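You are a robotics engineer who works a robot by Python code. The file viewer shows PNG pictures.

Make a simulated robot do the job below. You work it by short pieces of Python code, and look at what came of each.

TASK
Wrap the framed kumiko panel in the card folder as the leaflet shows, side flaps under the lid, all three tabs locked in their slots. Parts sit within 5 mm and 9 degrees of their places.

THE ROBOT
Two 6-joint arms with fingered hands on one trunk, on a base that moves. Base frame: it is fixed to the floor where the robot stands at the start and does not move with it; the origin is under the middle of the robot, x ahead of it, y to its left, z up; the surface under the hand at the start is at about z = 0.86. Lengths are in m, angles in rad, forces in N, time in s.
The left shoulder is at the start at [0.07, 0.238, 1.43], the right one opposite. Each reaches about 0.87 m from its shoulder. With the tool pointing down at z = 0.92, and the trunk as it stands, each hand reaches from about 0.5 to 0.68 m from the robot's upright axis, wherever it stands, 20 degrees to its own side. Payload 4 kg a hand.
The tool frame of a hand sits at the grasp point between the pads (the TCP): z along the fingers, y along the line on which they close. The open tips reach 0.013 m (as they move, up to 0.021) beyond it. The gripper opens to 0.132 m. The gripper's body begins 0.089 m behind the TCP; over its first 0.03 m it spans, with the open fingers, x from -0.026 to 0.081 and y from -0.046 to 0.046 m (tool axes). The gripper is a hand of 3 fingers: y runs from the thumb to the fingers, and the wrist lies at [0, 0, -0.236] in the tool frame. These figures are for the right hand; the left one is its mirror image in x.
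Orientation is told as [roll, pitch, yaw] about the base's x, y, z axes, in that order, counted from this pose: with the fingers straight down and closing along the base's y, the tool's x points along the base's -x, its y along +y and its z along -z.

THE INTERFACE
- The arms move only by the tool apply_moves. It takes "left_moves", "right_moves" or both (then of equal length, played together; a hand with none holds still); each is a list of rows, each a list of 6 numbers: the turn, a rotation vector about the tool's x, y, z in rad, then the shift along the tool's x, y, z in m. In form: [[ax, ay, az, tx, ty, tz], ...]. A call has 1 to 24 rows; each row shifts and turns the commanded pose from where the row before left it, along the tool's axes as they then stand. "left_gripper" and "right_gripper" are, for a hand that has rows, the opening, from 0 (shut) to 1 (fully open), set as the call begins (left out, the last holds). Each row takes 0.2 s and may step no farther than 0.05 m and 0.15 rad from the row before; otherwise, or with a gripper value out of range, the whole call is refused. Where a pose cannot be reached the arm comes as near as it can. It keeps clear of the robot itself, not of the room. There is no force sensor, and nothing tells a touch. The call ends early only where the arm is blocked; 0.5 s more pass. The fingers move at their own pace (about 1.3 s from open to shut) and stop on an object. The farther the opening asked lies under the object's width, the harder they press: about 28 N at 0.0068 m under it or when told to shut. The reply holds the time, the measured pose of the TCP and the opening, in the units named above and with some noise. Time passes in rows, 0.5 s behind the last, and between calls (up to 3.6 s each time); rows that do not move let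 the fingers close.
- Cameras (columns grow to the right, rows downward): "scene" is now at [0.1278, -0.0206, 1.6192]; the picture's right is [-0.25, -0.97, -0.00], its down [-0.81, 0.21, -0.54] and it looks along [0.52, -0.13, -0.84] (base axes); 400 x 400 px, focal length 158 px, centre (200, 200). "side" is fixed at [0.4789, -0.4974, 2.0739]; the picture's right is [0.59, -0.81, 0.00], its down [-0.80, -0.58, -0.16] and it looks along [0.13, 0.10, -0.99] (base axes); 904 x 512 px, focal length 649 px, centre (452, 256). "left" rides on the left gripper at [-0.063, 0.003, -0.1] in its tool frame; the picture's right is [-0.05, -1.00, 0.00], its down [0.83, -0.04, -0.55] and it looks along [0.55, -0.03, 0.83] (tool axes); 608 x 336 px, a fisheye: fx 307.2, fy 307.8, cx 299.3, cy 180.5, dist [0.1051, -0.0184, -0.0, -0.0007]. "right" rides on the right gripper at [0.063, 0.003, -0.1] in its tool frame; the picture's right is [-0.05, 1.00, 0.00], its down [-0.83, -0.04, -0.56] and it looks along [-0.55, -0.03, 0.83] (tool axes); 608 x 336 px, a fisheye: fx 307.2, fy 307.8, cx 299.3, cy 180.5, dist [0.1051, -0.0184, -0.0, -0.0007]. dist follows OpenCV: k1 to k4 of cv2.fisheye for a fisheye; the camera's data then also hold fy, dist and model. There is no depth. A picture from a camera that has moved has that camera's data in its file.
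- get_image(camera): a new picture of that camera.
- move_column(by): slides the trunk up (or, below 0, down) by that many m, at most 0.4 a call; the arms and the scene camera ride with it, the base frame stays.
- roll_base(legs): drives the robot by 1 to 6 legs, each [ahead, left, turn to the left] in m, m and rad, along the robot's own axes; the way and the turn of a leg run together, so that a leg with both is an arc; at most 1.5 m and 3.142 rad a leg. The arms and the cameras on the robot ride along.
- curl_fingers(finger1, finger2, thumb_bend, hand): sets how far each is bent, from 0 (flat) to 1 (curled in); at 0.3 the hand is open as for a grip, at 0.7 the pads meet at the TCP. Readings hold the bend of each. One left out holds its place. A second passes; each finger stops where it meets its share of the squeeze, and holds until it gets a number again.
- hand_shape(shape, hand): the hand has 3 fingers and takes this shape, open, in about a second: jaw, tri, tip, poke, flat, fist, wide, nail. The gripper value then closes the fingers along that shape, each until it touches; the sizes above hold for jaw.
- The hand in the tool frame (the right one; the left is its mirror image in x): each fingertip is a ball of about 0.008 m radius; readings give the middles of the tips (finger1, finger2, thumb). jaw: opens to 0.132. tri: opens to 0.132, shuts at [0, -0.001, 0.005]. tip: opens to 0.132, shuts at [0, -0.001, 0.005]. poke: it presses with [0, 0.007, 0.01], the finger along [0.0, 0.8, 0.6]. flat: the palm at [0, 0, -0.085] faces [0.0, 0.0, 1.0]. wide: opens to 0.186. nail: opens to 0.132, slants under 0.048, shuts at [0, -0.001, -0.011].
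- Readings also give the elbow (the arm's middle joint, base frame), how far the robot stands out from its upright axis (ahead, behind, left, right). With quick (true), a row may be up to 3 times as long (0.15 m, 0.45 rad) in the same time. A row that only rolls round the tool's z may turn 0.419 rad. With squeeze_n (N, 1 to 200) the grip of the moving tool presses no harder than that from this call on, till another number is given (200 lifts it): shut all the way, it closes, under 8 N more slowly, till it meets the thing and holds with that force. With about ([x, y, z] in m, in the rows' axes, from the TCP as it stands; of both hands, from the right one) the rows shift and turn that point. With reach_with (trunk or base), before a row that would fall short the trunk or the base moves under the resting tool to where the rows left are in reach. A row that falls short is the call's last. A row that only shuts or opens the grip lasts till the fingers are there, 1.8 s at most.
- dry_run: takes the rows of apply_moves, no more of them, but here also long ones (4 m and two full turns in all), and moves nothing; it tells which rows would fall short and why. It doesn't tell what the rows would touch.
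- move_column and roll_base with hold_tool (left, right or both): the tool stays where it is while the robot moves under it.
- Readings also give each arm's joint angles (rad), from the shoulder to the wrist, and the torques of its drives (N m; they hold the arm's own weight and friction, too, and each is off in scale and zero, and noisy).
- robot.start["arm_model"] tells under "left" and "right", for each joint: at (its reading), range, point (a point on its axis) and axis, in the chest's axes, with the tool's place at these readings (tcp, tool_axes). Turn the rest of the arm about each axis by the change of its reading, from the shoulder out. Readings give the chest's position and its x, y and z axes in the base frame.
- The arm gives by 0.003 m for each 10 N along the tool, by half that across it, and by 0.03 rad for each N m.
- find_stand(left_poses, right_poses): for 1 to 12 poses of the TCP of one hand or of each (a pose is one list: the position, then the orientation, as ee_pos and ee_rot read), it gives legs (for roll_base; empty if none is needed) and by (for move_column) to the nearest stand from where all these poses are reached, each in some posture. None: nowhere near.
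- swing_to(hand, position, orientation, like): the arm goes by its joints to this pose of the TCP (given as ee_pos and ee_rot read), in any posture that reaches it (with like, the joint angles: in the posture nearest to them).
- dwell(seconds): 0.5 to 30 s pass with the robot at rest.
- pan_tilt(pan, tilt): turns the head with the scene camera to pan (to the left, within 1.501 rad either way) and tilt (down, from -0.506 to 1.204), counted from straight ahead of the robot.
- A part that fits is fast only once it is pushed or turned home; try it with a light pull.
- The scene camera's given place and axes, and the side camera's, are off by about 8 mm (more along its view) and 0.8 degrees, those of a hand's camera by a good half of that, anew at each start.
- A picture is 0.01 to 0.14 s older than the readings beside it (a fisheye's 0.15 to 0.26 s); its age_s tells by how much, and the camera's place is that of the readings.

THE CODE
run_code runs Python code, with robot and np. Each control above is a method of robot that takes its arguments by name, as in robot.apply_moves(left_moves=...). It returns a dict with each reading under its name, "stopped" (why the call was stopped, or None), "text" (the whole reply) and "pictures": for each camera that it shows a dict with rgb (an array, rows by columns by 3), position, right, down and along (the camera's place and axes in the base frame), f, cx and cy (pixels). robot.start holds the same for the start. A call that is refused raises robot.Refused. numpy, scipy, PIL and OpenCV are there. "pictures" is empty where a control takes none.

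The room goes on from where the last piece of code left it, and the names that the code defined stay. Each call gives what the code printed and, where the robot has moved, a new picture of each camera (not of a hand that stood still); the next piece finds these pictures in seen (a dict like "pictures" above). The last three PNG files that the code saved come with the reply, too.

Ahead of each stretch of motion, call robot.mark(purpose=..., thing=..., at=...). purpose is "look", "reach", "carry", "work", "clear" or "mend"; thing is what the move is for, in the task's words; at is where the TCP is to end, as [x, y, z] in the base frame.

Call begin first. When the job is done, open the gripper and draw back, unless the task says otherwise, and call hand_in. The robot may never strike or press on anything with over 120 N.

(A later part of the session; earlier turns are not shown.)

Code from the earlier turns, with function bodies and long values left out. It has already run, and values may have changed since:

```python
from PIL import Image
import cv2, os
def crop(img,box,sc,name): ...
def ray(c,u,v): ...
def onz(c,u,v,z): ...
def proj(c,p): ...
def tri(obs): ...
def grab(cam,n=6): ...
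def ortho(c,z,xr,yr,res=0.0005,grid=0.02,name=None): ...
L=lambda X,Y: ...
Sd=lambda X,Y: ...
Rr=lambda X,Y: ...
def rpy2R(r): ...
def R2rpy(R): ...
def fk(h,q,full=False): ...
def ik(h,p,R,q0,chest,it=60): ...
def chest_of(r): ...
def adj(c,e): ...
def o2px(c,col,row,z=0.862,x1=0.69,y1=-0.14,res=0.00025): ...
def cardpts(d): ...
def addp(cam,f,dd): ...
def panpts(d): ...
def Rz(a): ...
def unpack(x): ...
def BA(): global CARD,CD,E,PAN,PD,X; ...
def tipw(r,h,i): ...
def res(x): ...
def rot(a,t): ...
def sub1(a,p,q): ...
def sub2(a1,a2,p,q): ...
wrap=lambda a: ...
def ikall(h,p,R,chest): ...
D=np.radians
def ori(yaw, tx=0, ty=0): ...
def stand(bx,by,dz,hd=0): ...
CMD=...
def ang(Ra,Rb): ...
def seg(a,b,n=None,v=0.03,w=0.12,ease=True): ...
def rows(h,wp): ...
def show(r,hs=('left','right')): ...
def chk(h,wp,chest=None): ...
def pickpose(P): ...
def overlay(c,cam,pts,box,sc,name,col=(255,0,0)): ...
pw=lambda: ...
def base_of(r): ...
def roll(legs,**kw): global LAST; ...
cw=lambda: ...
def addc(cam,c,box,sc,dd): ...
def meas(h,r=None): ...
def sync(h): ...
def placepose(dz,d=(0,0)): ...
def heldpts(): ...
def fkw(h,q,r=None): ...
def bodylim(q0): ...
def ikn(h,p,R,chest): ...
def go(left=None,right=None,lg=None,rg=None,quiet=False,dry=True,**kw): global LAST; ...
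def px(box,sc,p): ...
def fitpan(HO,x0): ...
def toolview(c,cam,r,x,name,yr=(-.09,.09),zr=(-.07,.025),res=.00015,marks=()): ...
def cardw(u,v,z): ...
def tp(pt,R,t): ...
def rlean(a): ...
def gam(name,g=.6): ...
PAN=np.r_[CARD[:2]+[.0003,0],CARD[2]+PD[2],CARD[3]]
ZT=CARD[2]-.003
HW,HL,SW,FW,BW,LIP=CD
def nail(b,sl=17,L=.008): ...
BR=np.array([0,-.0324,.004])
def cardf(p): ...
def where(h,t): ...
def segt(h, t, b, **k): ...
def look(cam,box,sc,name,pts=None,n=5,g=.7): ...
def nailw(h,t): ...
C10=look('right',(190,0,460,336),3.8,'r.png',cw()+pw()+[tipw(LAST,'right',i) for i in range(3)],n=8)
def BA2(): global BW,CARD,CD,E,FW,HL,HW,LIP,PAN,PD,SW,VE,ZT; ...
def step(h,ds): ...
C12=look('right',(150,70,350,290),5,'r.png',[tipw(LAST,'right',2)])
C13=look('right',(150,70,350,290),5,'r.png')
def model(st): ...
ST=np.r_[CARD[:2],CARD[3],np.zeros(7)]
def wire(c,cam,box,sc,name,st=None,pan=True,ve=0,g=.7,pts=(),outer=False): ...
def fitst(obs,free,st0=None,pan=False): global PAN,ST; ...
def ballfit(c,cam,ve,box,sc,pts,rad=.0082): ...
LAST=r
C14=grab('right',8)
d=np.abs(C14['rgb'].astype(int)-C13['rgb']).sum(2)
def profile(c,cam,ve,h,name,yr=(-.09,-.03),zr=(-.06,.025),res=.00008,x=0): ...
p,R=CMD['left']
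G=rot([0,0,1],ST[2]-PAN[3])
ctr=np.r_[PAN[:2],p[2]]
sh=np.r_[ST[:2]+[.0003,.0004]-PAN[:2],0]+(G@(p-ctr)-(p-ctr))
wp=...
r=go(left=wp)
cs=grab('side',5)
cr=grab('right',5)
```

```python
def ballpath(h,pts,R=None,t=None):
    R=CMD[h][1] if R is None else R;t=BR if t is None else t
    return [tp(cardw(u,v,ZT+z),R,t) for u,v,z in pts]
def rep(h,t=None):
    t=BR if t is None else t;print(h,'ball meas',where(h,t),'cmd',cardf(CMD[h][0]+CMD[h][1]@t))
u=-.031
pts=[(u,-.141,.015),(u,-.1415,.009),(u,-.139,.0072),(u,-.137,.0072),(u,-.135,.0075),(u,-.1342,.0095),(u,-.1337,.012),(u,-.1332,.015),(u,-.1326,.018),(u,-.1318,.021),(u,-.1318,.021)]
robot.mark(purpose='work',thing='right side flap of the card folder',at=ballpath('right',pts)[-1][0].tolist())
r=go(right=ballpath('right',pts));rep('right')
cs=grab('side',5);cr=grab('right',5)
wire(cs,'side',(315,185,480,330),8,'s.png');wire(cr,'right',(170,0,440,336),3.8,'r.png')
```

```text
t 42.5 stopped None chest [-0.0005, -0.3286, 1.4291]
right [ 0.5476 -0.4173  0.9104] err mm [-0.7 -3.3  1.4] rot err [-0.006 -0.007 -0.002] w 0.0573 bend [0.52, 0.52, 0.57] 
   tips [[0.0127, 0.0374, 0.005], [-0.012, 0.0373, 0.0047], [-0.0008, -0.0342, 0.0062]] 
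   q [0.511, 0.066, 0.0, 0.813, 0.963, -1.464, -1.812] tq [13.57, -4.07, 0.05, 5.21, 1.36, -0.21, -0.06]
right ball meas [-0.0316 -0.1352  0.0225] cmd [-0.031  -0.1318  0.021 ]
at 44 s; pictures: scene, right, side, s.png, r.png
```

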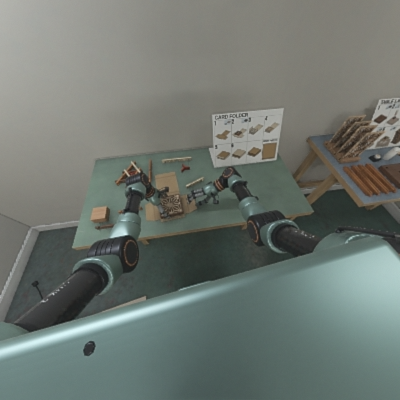

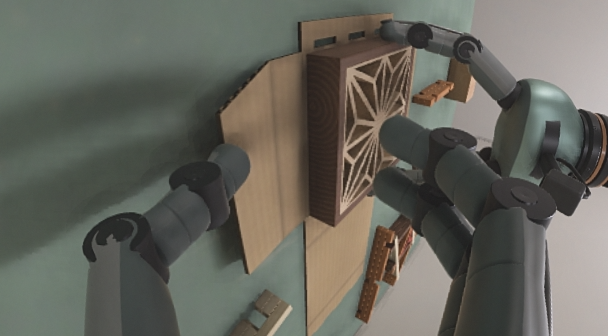

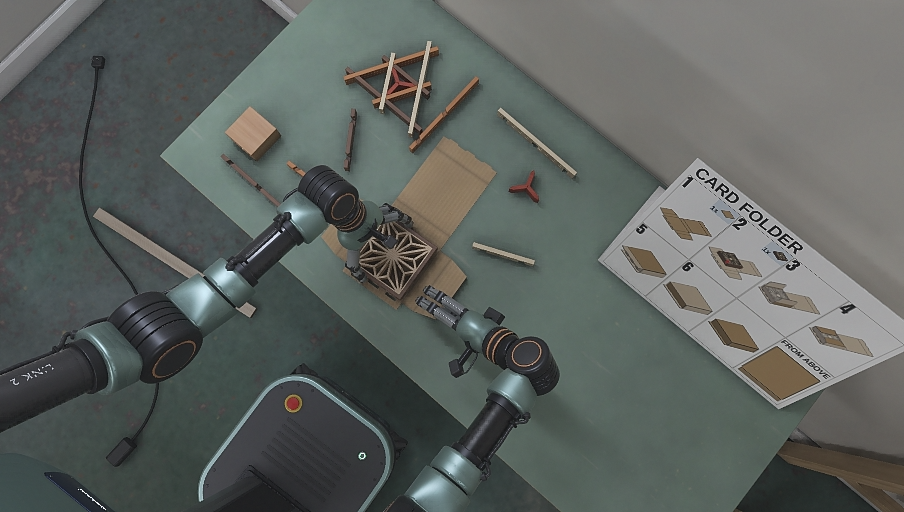

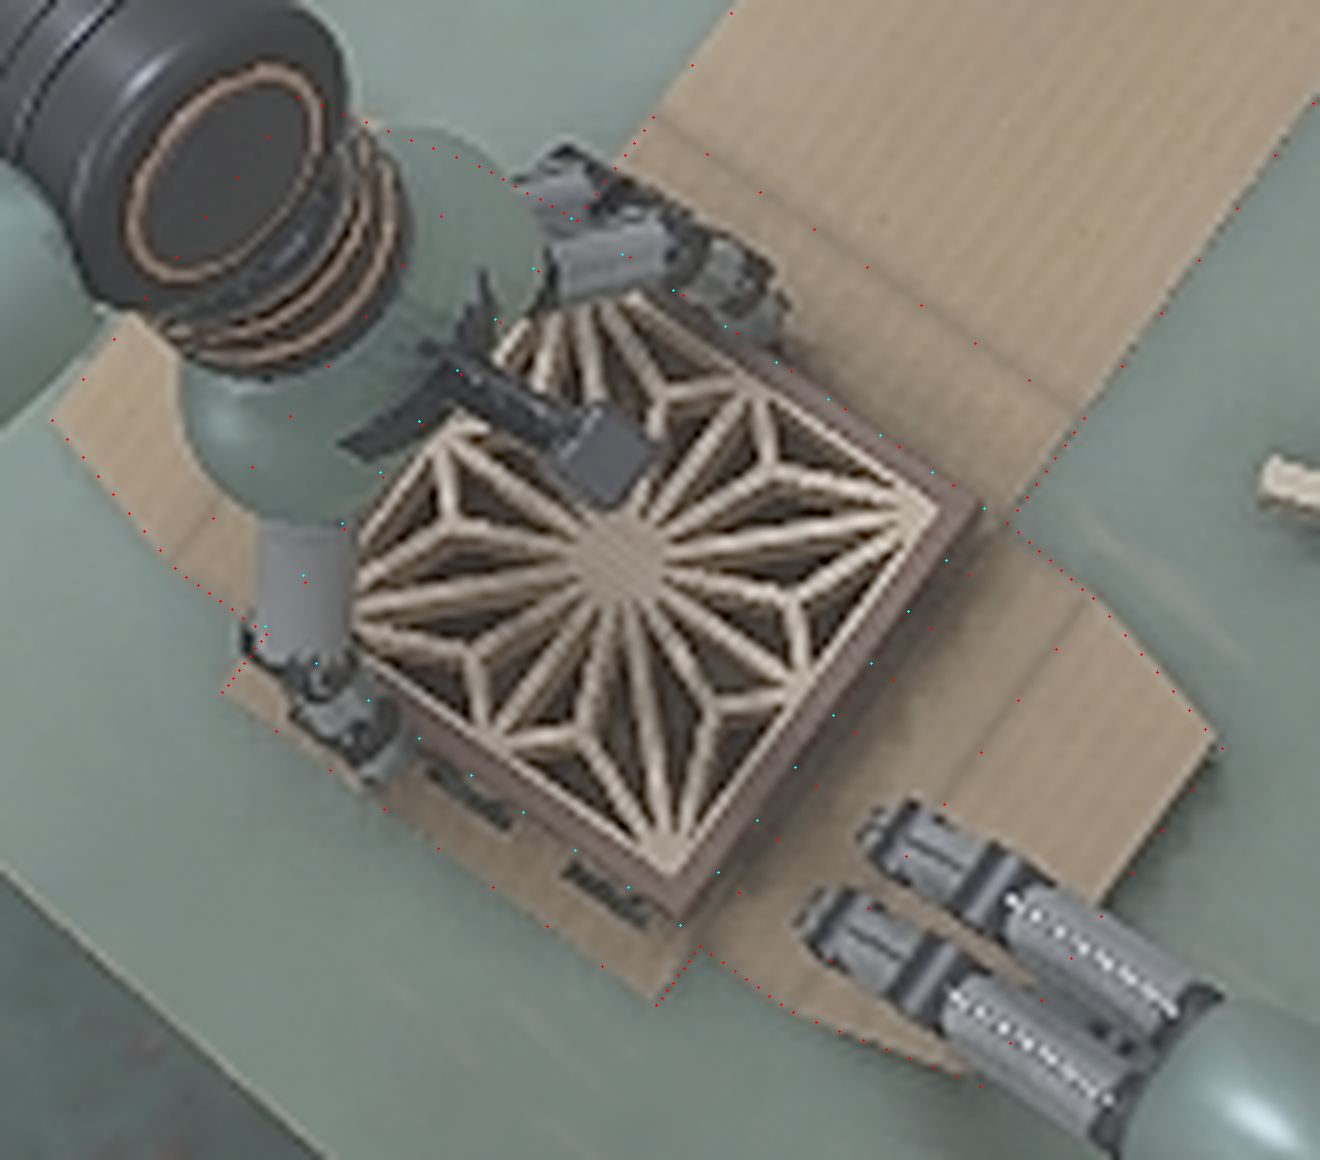

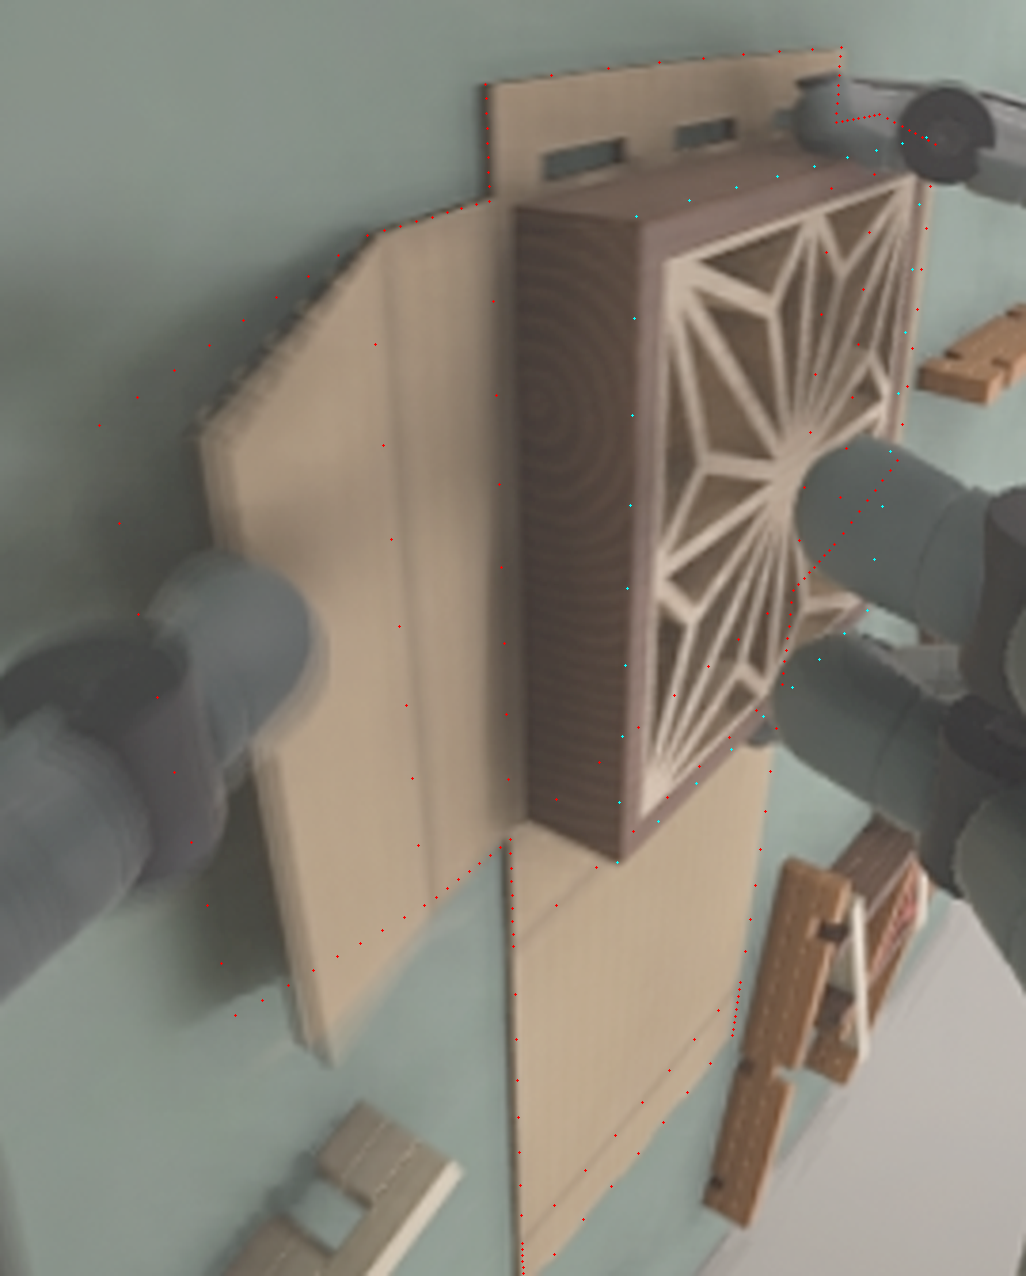

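```python
cr=grab('right',1);cs=grab('side',1);cr2=grab('right',1)
wire(cr2,'right',(170,0,440,336),3.8,'r.png')
Image.fromarray(np.hstack([np.array(crop(x['rgb'],(170,90,280,290),4,'t.png')) for x in (seen['right'],cr,cr2)])).save('l.png');gam('l.png',.6)
```

```text
at 44 s; pictures: r.png, t.png, l.png
```

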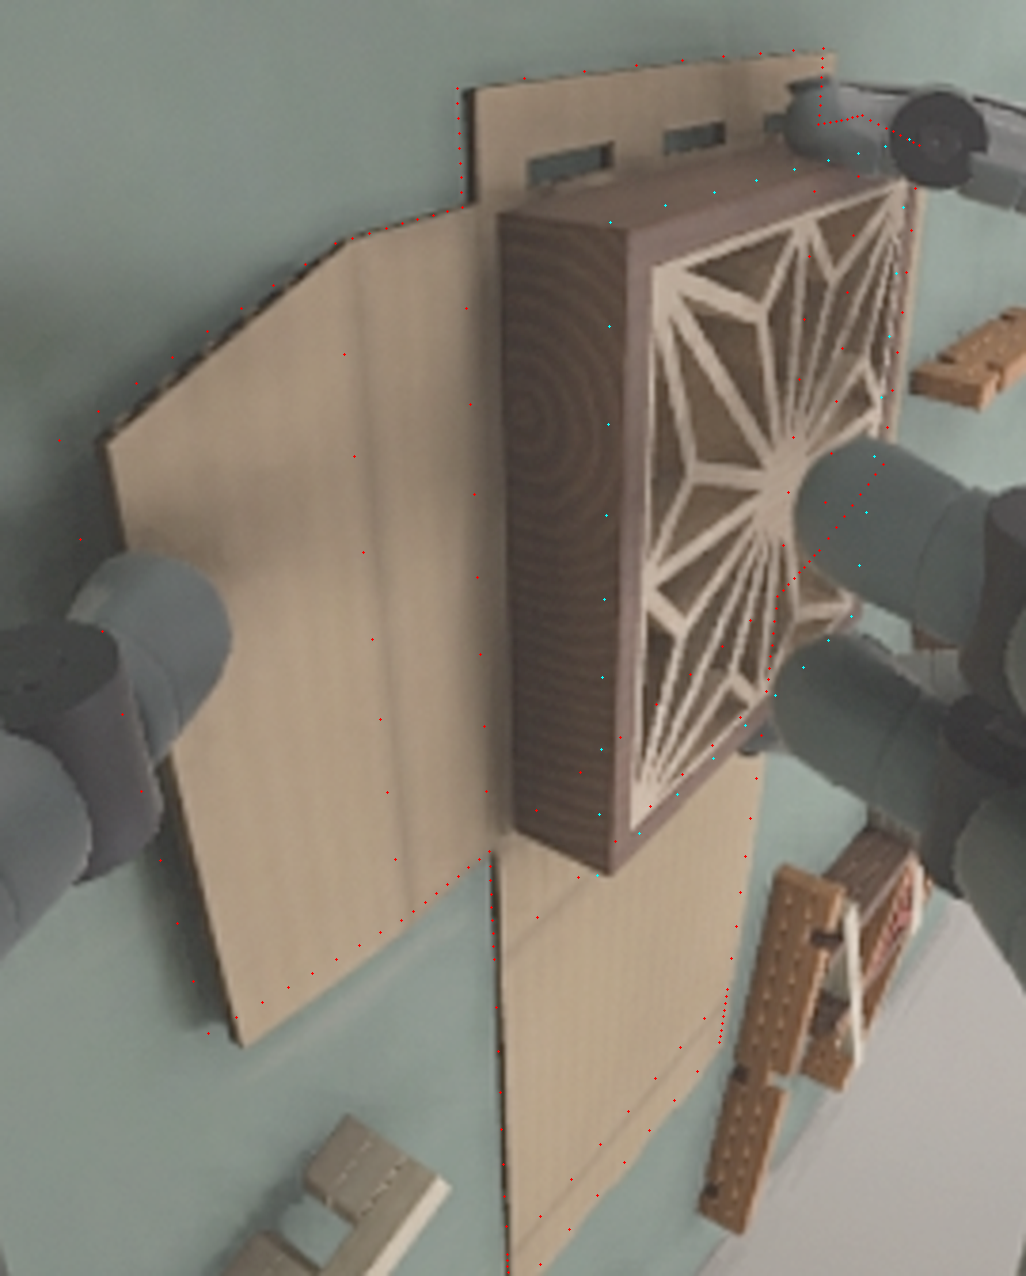

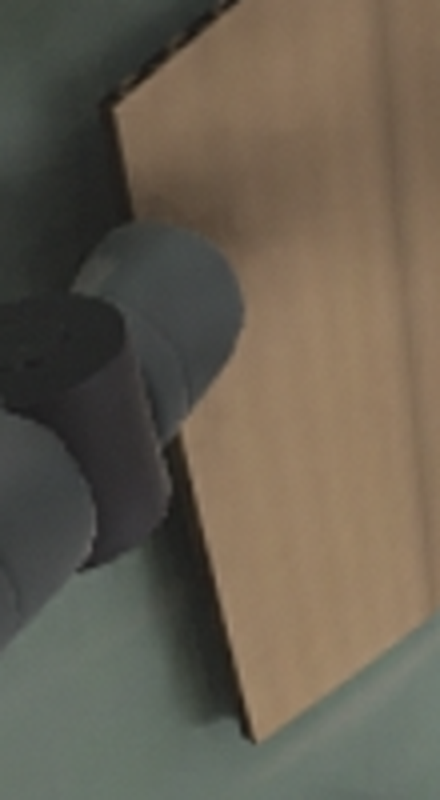

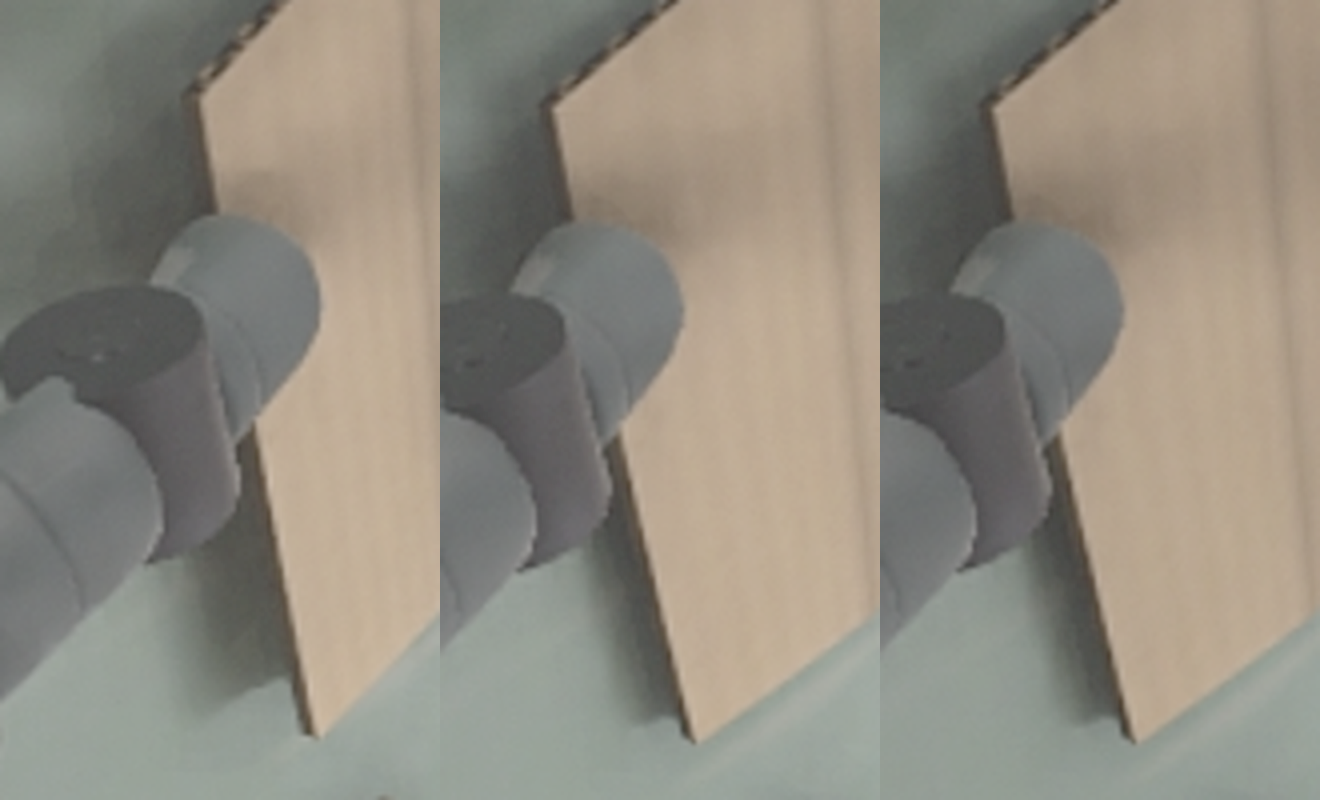

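```python
def chain(s,a1,a2,d=None,off=0.,v0=None):
    """point d along the outer flap, off toward its outer face; returns (v,z) in the working frame"""
    v0=cardf(np.r_[ST[:2],0])[1] if v0 is None else v0;d=FW if d is None else d;a1,a2=D(a1),D(a2);a=a1+a2
    return np.array([v0+s*(HW+SW*np.cos(a1)+d*np.cos(a)+off*np.sin(a)),.0017+SW*np.sin(a1)+d*np.sin(a)-off*np.cos(a)])
pts=[]
for k in np.linspace(1/8,1,8):
    e=chain(-1,3+9*k,14+30*k,d=FW-.002)+[-.0056,.0062];pts.append((u,e[0],e[1]))
print(np.round(pts,4))
r=go(right=ballpath('right',pts));rep('right')
cr=grab('right',1);cs=grab('side',1)
wire(cs,'side',(315,185,480,330),8,'s.png');wire(cr,'right',(100,0,440,336),3.8,'r.png')
```

```text
[[-0.031  -0.1321  0.0261]
 [-0.031  -0.1305  0.03  ]
 [-0.031  -0.1287  0.0337]
 [-0.031  -0.1265  0.0373]
 [-0.031  -0.1241  0.0407]
 [-0.031  -0.1215  0.0439]
 [-0.031  -0.1186  0.0469]
 [-0.031  -0.1155  0.0496]]
t 46.2 stopped None chest [0.0014, -0.3275, 1.4282]
right [ 0.5467 -0.3985  0.9388] err mm [-1.2 -0.7  1.2] rot err [-0.001 -0.006 -0.001] w 0.056 bend [0.52, 0.52, 0.55] 
   tips [[0.0127, 0.0374, 0.005], [-0.012, 0.0373, 0.0047], [0.0, -0.0328, 0.0034]] 
   q [0.468, 0.038, 0.0, 0.972, 0.941, -1.517, -1.707] tq [13.57, -0.97, -0.03, 5.71, 0.64, -0.09, 0.06]
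right ball meas [-0.0321 -0.1163  0.0508] cmd [-0.031  -0.1155  0.0496]
at 46 s; pictures: scene, right, side, s.png, r.png
```

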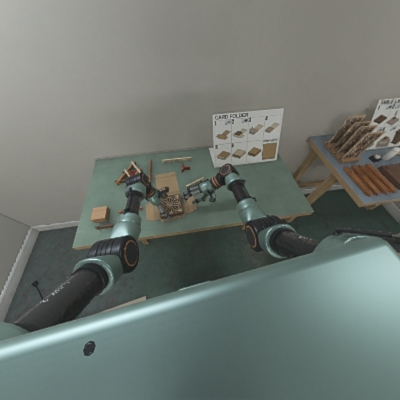

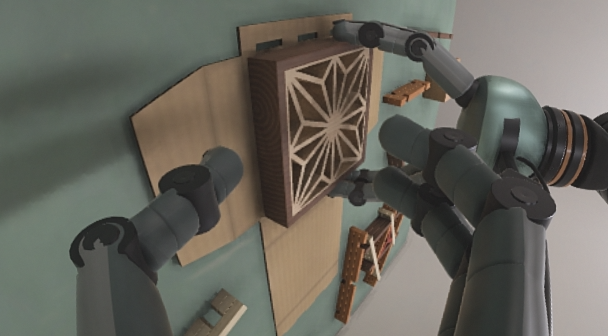

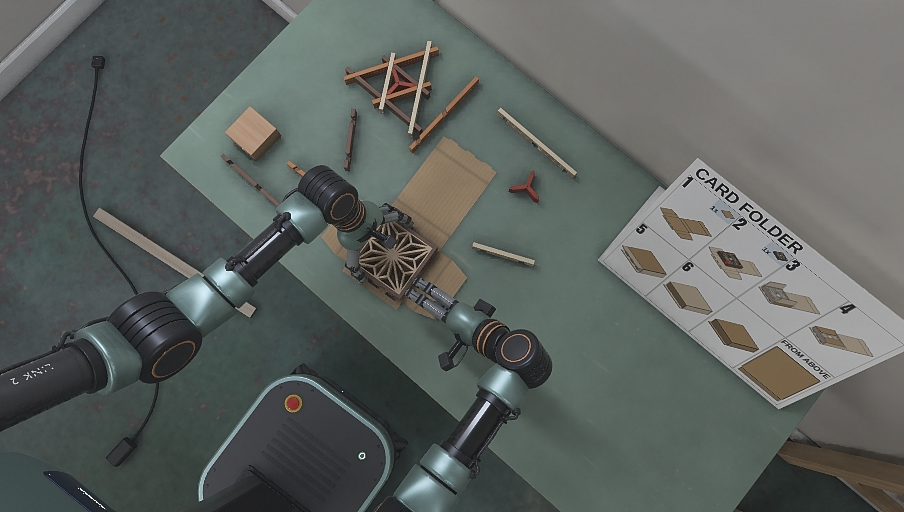

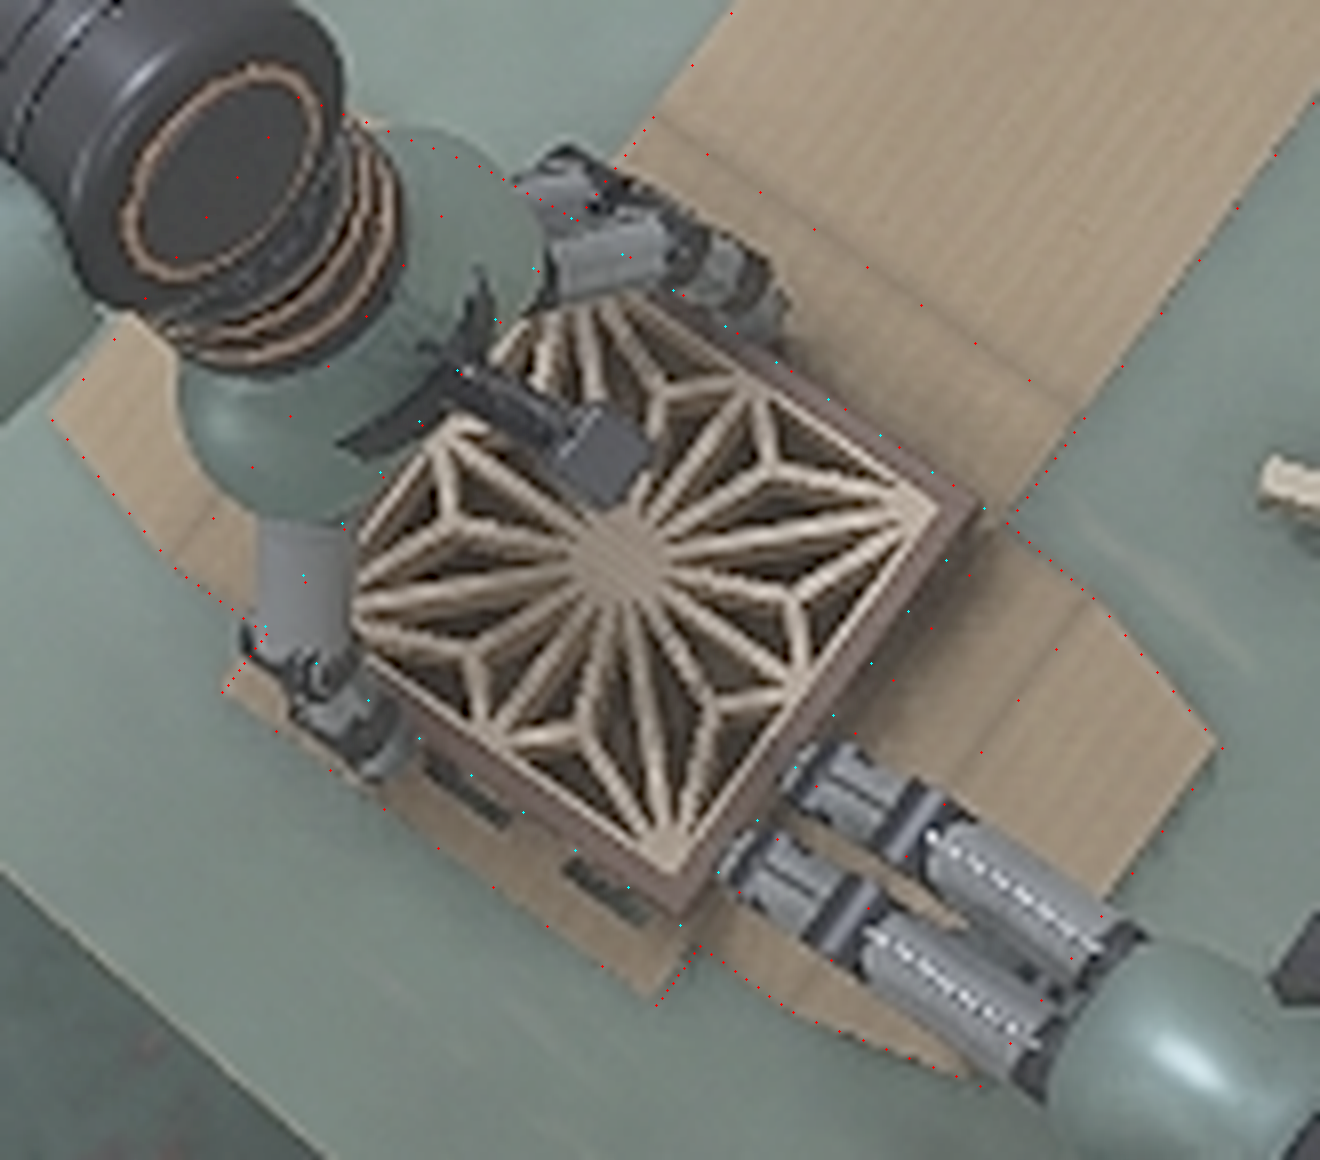

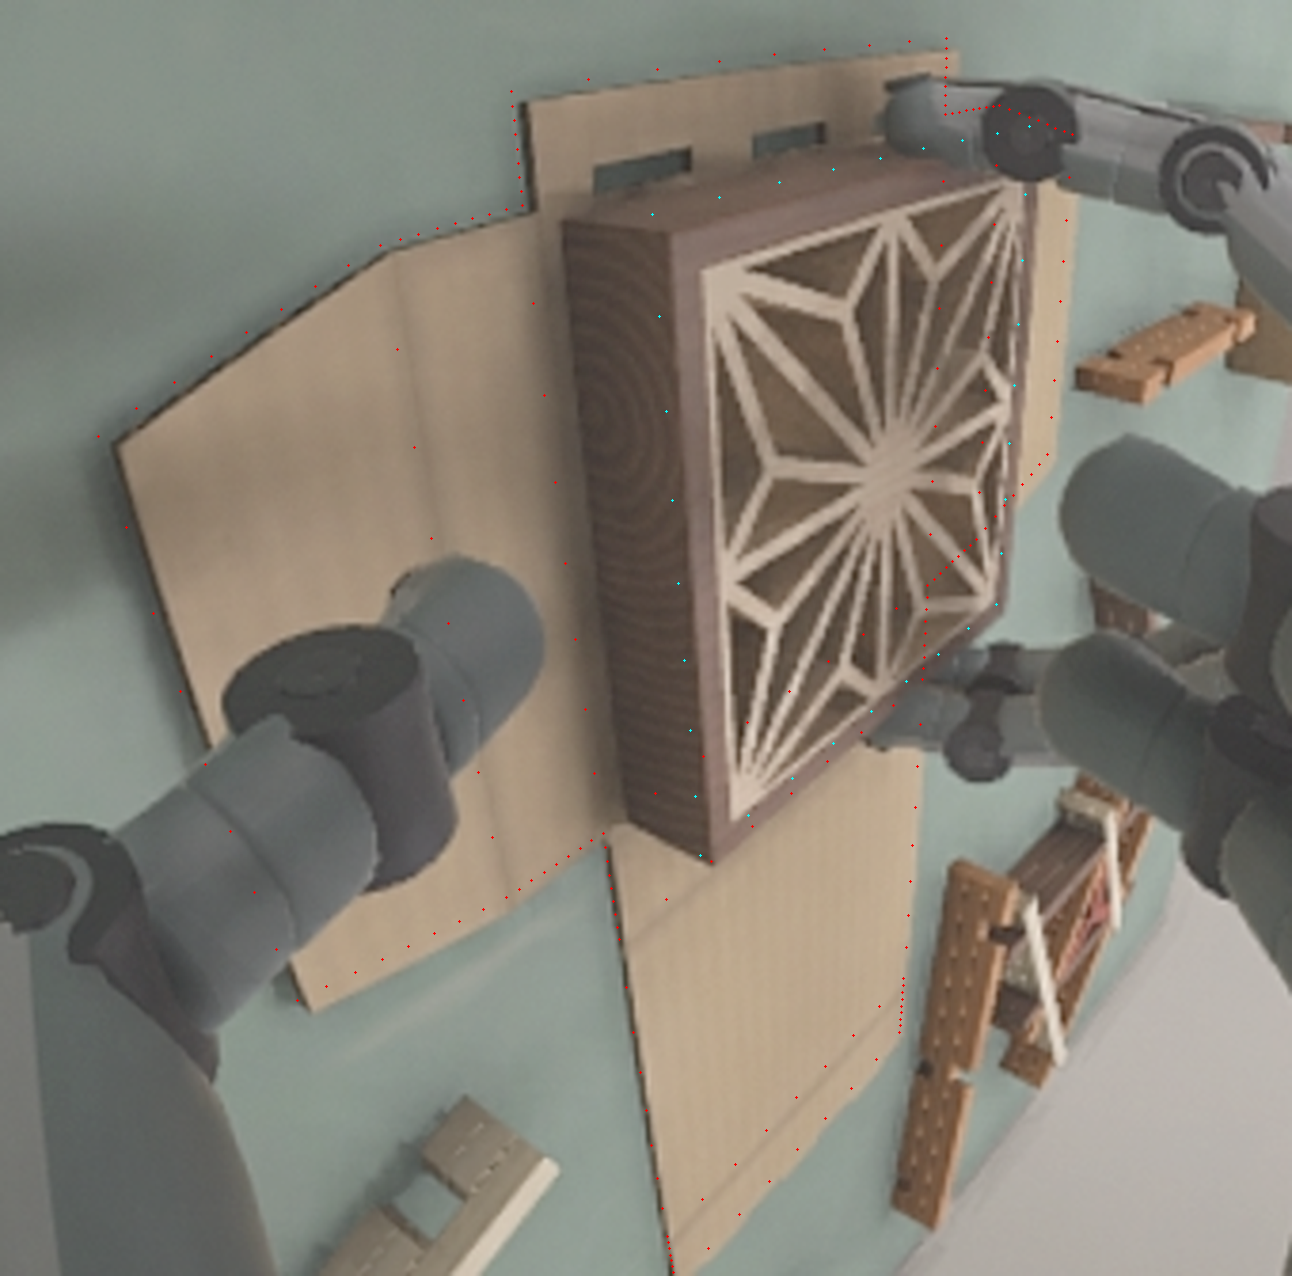

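```python
V=fitst([('side',cs,(315,185),8,{'lipL':(219,690),'lipR':(654,999),'s3':(606,892),'LN':(48,420),'cR':(1079,414),'RF':(1217,742),'p.C':(619,559),'p.iFR':(939,509),'p.iNR':(669,877)}),
 ('right',cr,(100,0),3.8,{'RN':(119,446),'RF':(315,1012),'RmN':(394,251),'RmF':(511,912),'aR':(538,212),'lipR':(529,101),'lipL':(959,50),'bR':(612,840),'p.bFR':(626,821),'p.oFR':(714,864),'p.bNR':(562,219),'p.oNR':(674,231),'p.iNR':(702,269)})],[0,1,2,3,4],pan=True)
print(cardf(model(ST)['RN']),cardf(model(ST)['RF']))
wire(cr,'right',(100,0,440,336),3.8,'r.png',ve=V[0])
c=grab('right',6);crop(c['rgb'],(110,90,220,290),6,'l.png');gam('l.png')
```

```text
card [ 0.5777 -0.2929  0.0045] angles [0.9 2.9 0.  0.  0.  0.  0. ] panel [ 0.5785 -0.292   0.0082] offset mm [0.8259 0.928 ] deg 0.21 
res px [-0.  -0.3 -0.2  0.4  0.1  0.3  0.1 -0.6  0.2  0.3  0.1  0.3  0.2 -0.  -0.1 -0.4  0.1 -0.2  0.3 -0.1 -0.5  0.4  0.2  0.5  0.7 -1.7 -0.   0.6 -0.5
 -0.3 -0.3 -0.2 -0.1  0.6  0.3 -0.1 -0.1  0.6 -0.4 -0.2 -0.5  0.1  0.8 -0.3]
[-0.0499 -0.1296  0.0064] [ 0.0474 -0.1311  0.0064]
at 46 s; pictures: r.png, l.png
```

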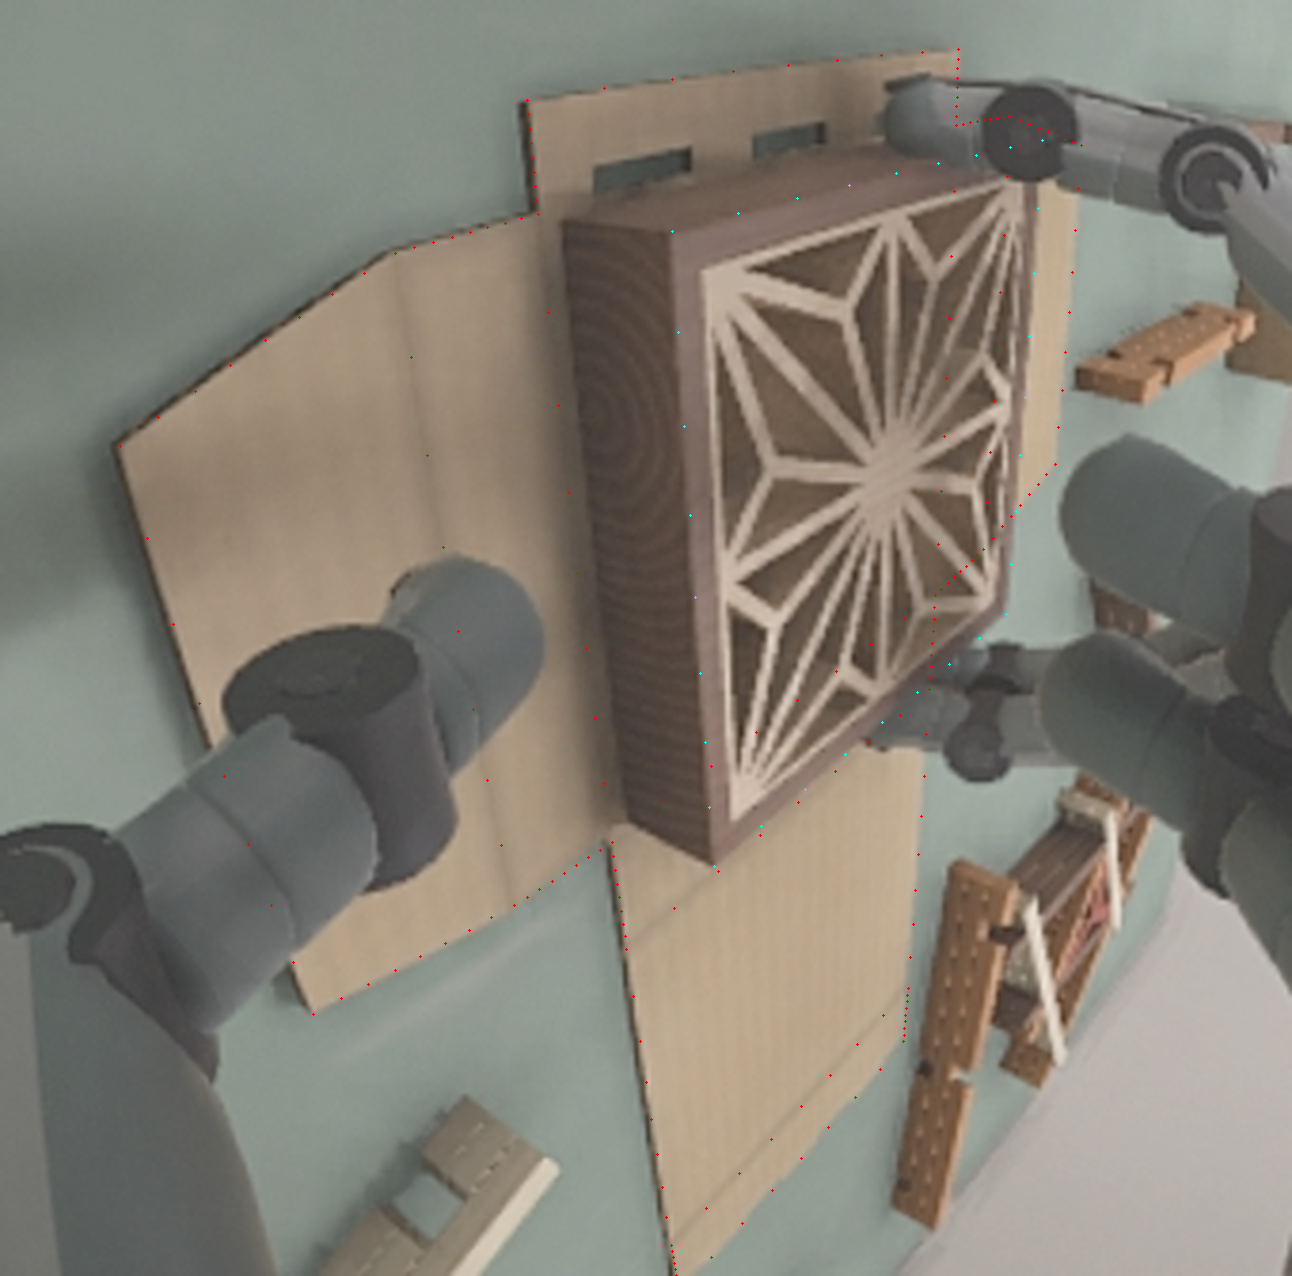

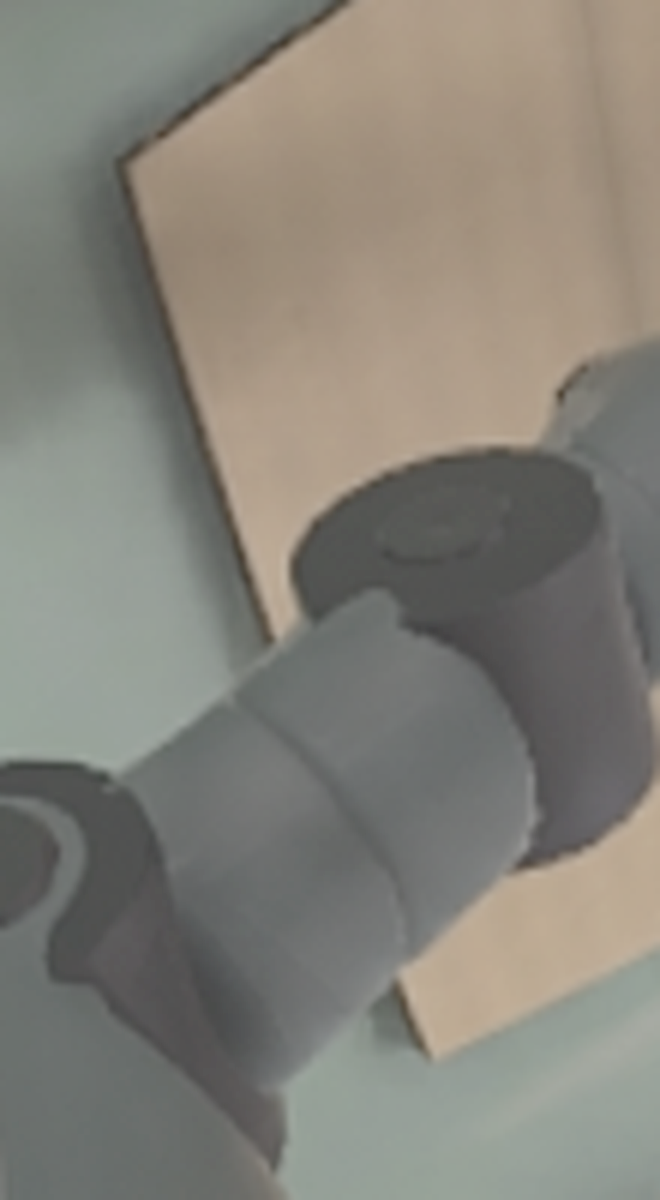

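```python
def hlean(h,a): return Rz(CARD[3])@(ori(0,a) if h=='right' else ori(180,-a))
def bp(h,pts,t=None):
    t=BR if t is None else t
    return [tp(cardw(u_,v,ZT+z),hlean(h,a),t) for u_,v,z,a in pts]
u=-.031
vm=cardf(model(ST)['RmN'])[1]-.0004;print(vm)
pts=[(u,-.130,.044,51),(u,-.140,.030,49),(u,-.143,.016,47),(u,-.142,.0085,46),(u,-.139,.0073,46),(u,-.136,.0073,46),(u,-.1342,.008,46)]
for th in (8,12,17,23,30,38,46,54,62,70,78,85,90):
    lean=np.interp(th,[4,45,90],[46,63,63]);be=D(20);ov=np.interp(th,[0,25,45,70,90],[.0038,.0038,.003,.0025,.018]);co=np.interp(th,[15,40],[-.0013,.0013])
    be=D(np.interp(th,[70,90],[20,0]));t=D(th)
    e=np.array([vm,.002])+(FW-ov)*np.array([-np.cos(t),np.sin(t)])+co*np.array([-np.sin(t),-np.cos(t)])+.0083*np.array([-np.cos(be),np.sin(be)])
    pts.append((u,e[0],e[1],lean))
print(np.round(pts,4));wp=bp('right',pts);chk('right',wp)
print([np.round(ikn('right',*w,chest_of(LAST))[0][1][3],2) for w in wp])
print(robot.dry_run(right_moves=rows('right',wp))['text'])
```

```text
-0.08443004575968847
[[-0.031  -0.13    0.044  51.    ]
 [-0.031  -0.14    0.03   49.    ]
 [-0.031  -0.143   0.016  47.    ]
 [-0.031  -0.142   0.0085 46.    ]
 [-0.031  -0.139   0.0073 46.    ]
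 [-0.031  -0.136   0.0073 46.    ]
 [-0.031  -0.1342  0.008  46.    ]
 [-0.031  -0.1334  0.0119 47.6585]
 [-0.031  -0.1328  0.0148 49.3171]
 [-0.031  -0.1318  0.0181 51.3902]
 [-0.031  -0.1304  0.0216 53.878 ]
 [-0.031  -0.1287  0.0256 56.7805]
 [-0.031  -0.1262  0.03   60.0976]
 [-0.031  -0.1227  0.0345 63.    ]
 [-0.031  -0.1184  0.0386 63.    ]
 [-0.031  -0.1135  0.0421 63.    ]
 [-0.031  -0.1082  0.0448 63.    ]
 [-0.031  -0.1015  0.0395 63.    ]
 [-0.031  -0.0967  0.0339 63.    ]
 [-0.031  -0.094   0.0295 63.    ]]
right 20 margins [0.29, 0.3, 0.29, 0.29, 0.28, 0.28, 0.27, 0.28, 0.29, 0.3, 0.32, 0.33, 0.35, 0.36, 0.35, 0.34, 0.33, 0.32, 0.32, 0.32]
[np.float64(0.91), np.float64(0.86), np.float64(0.81), np.float64(0.79), np.float64(0.78), np.float64(0.78), np.float64(0.79), np.float64(0.78), np.float64(0.77), np.float64(0.75), np.float64(0.71), np.float64(0.66), np.float64(0.6), np.float64(0.54), np.float64(0.59), np.float64(0.63), np.float64(0.66), np.float64(0.62), np.float64(0.57), np.float64(0.52)]
every row is in reach
right fingertips at the last pose, as now bent (base frame): [[0.534, -0.36, 0.953], [0.558, -0.36, 0.952], [0.547, -0.393, 0.89]]
at 46 s; pictures: scene, side
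```

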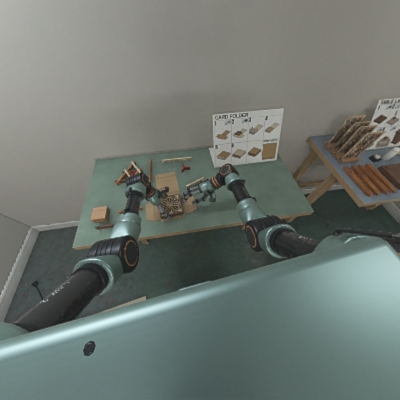

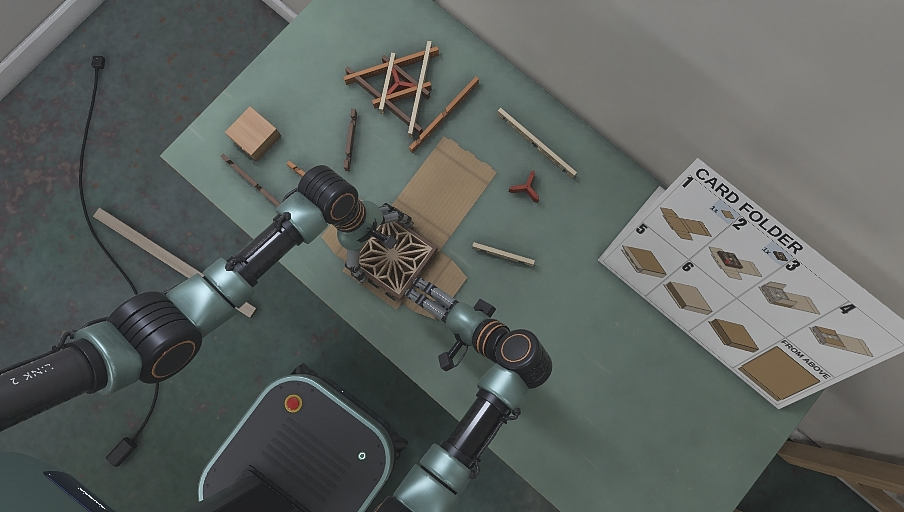

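```python
robot.mark(purpose='mend',thing='right side flap, which slipped off the thumb',at=wp[16][0].tolist())
r=go(right=wp[:17]);rep('right')
cr=grab('right',1);cs=grab('side',1)
wire(cs,'side',(315,185,480,330),8,'s.png');wire(cr,'right',(100,0,440,336),3.8,'r.png')
```

```text
t 50.1 stopped None chest [0.0015, -0.3272, 1.4282]
right [ 0.5489 -0.3957  0.9369] err mm [1.  0.4 1.4] rot err [-0.006 -0.003  0.001] w 0.0567 bend [0.52, 0.52, 0.48] 
   tips [[0.0127, 0.0374, 0.005], [-0.012, 0.0373, 0.0047], [-0.0004, -0.0336, -0.001]] 
   q [0.546, 0.073, 0.0, 0.714, 1.159, -1.496, -1.885] tq [13.07, -1.48, -0.05, 4.75, 0.68, -0.28, -0.02]
right ball meas [-0.0299 -0.108   0.0462] cmd [-0.031  -0.1082  0.0448]
at 50 s; pictures: scene, right, side, s.png, r.png
```

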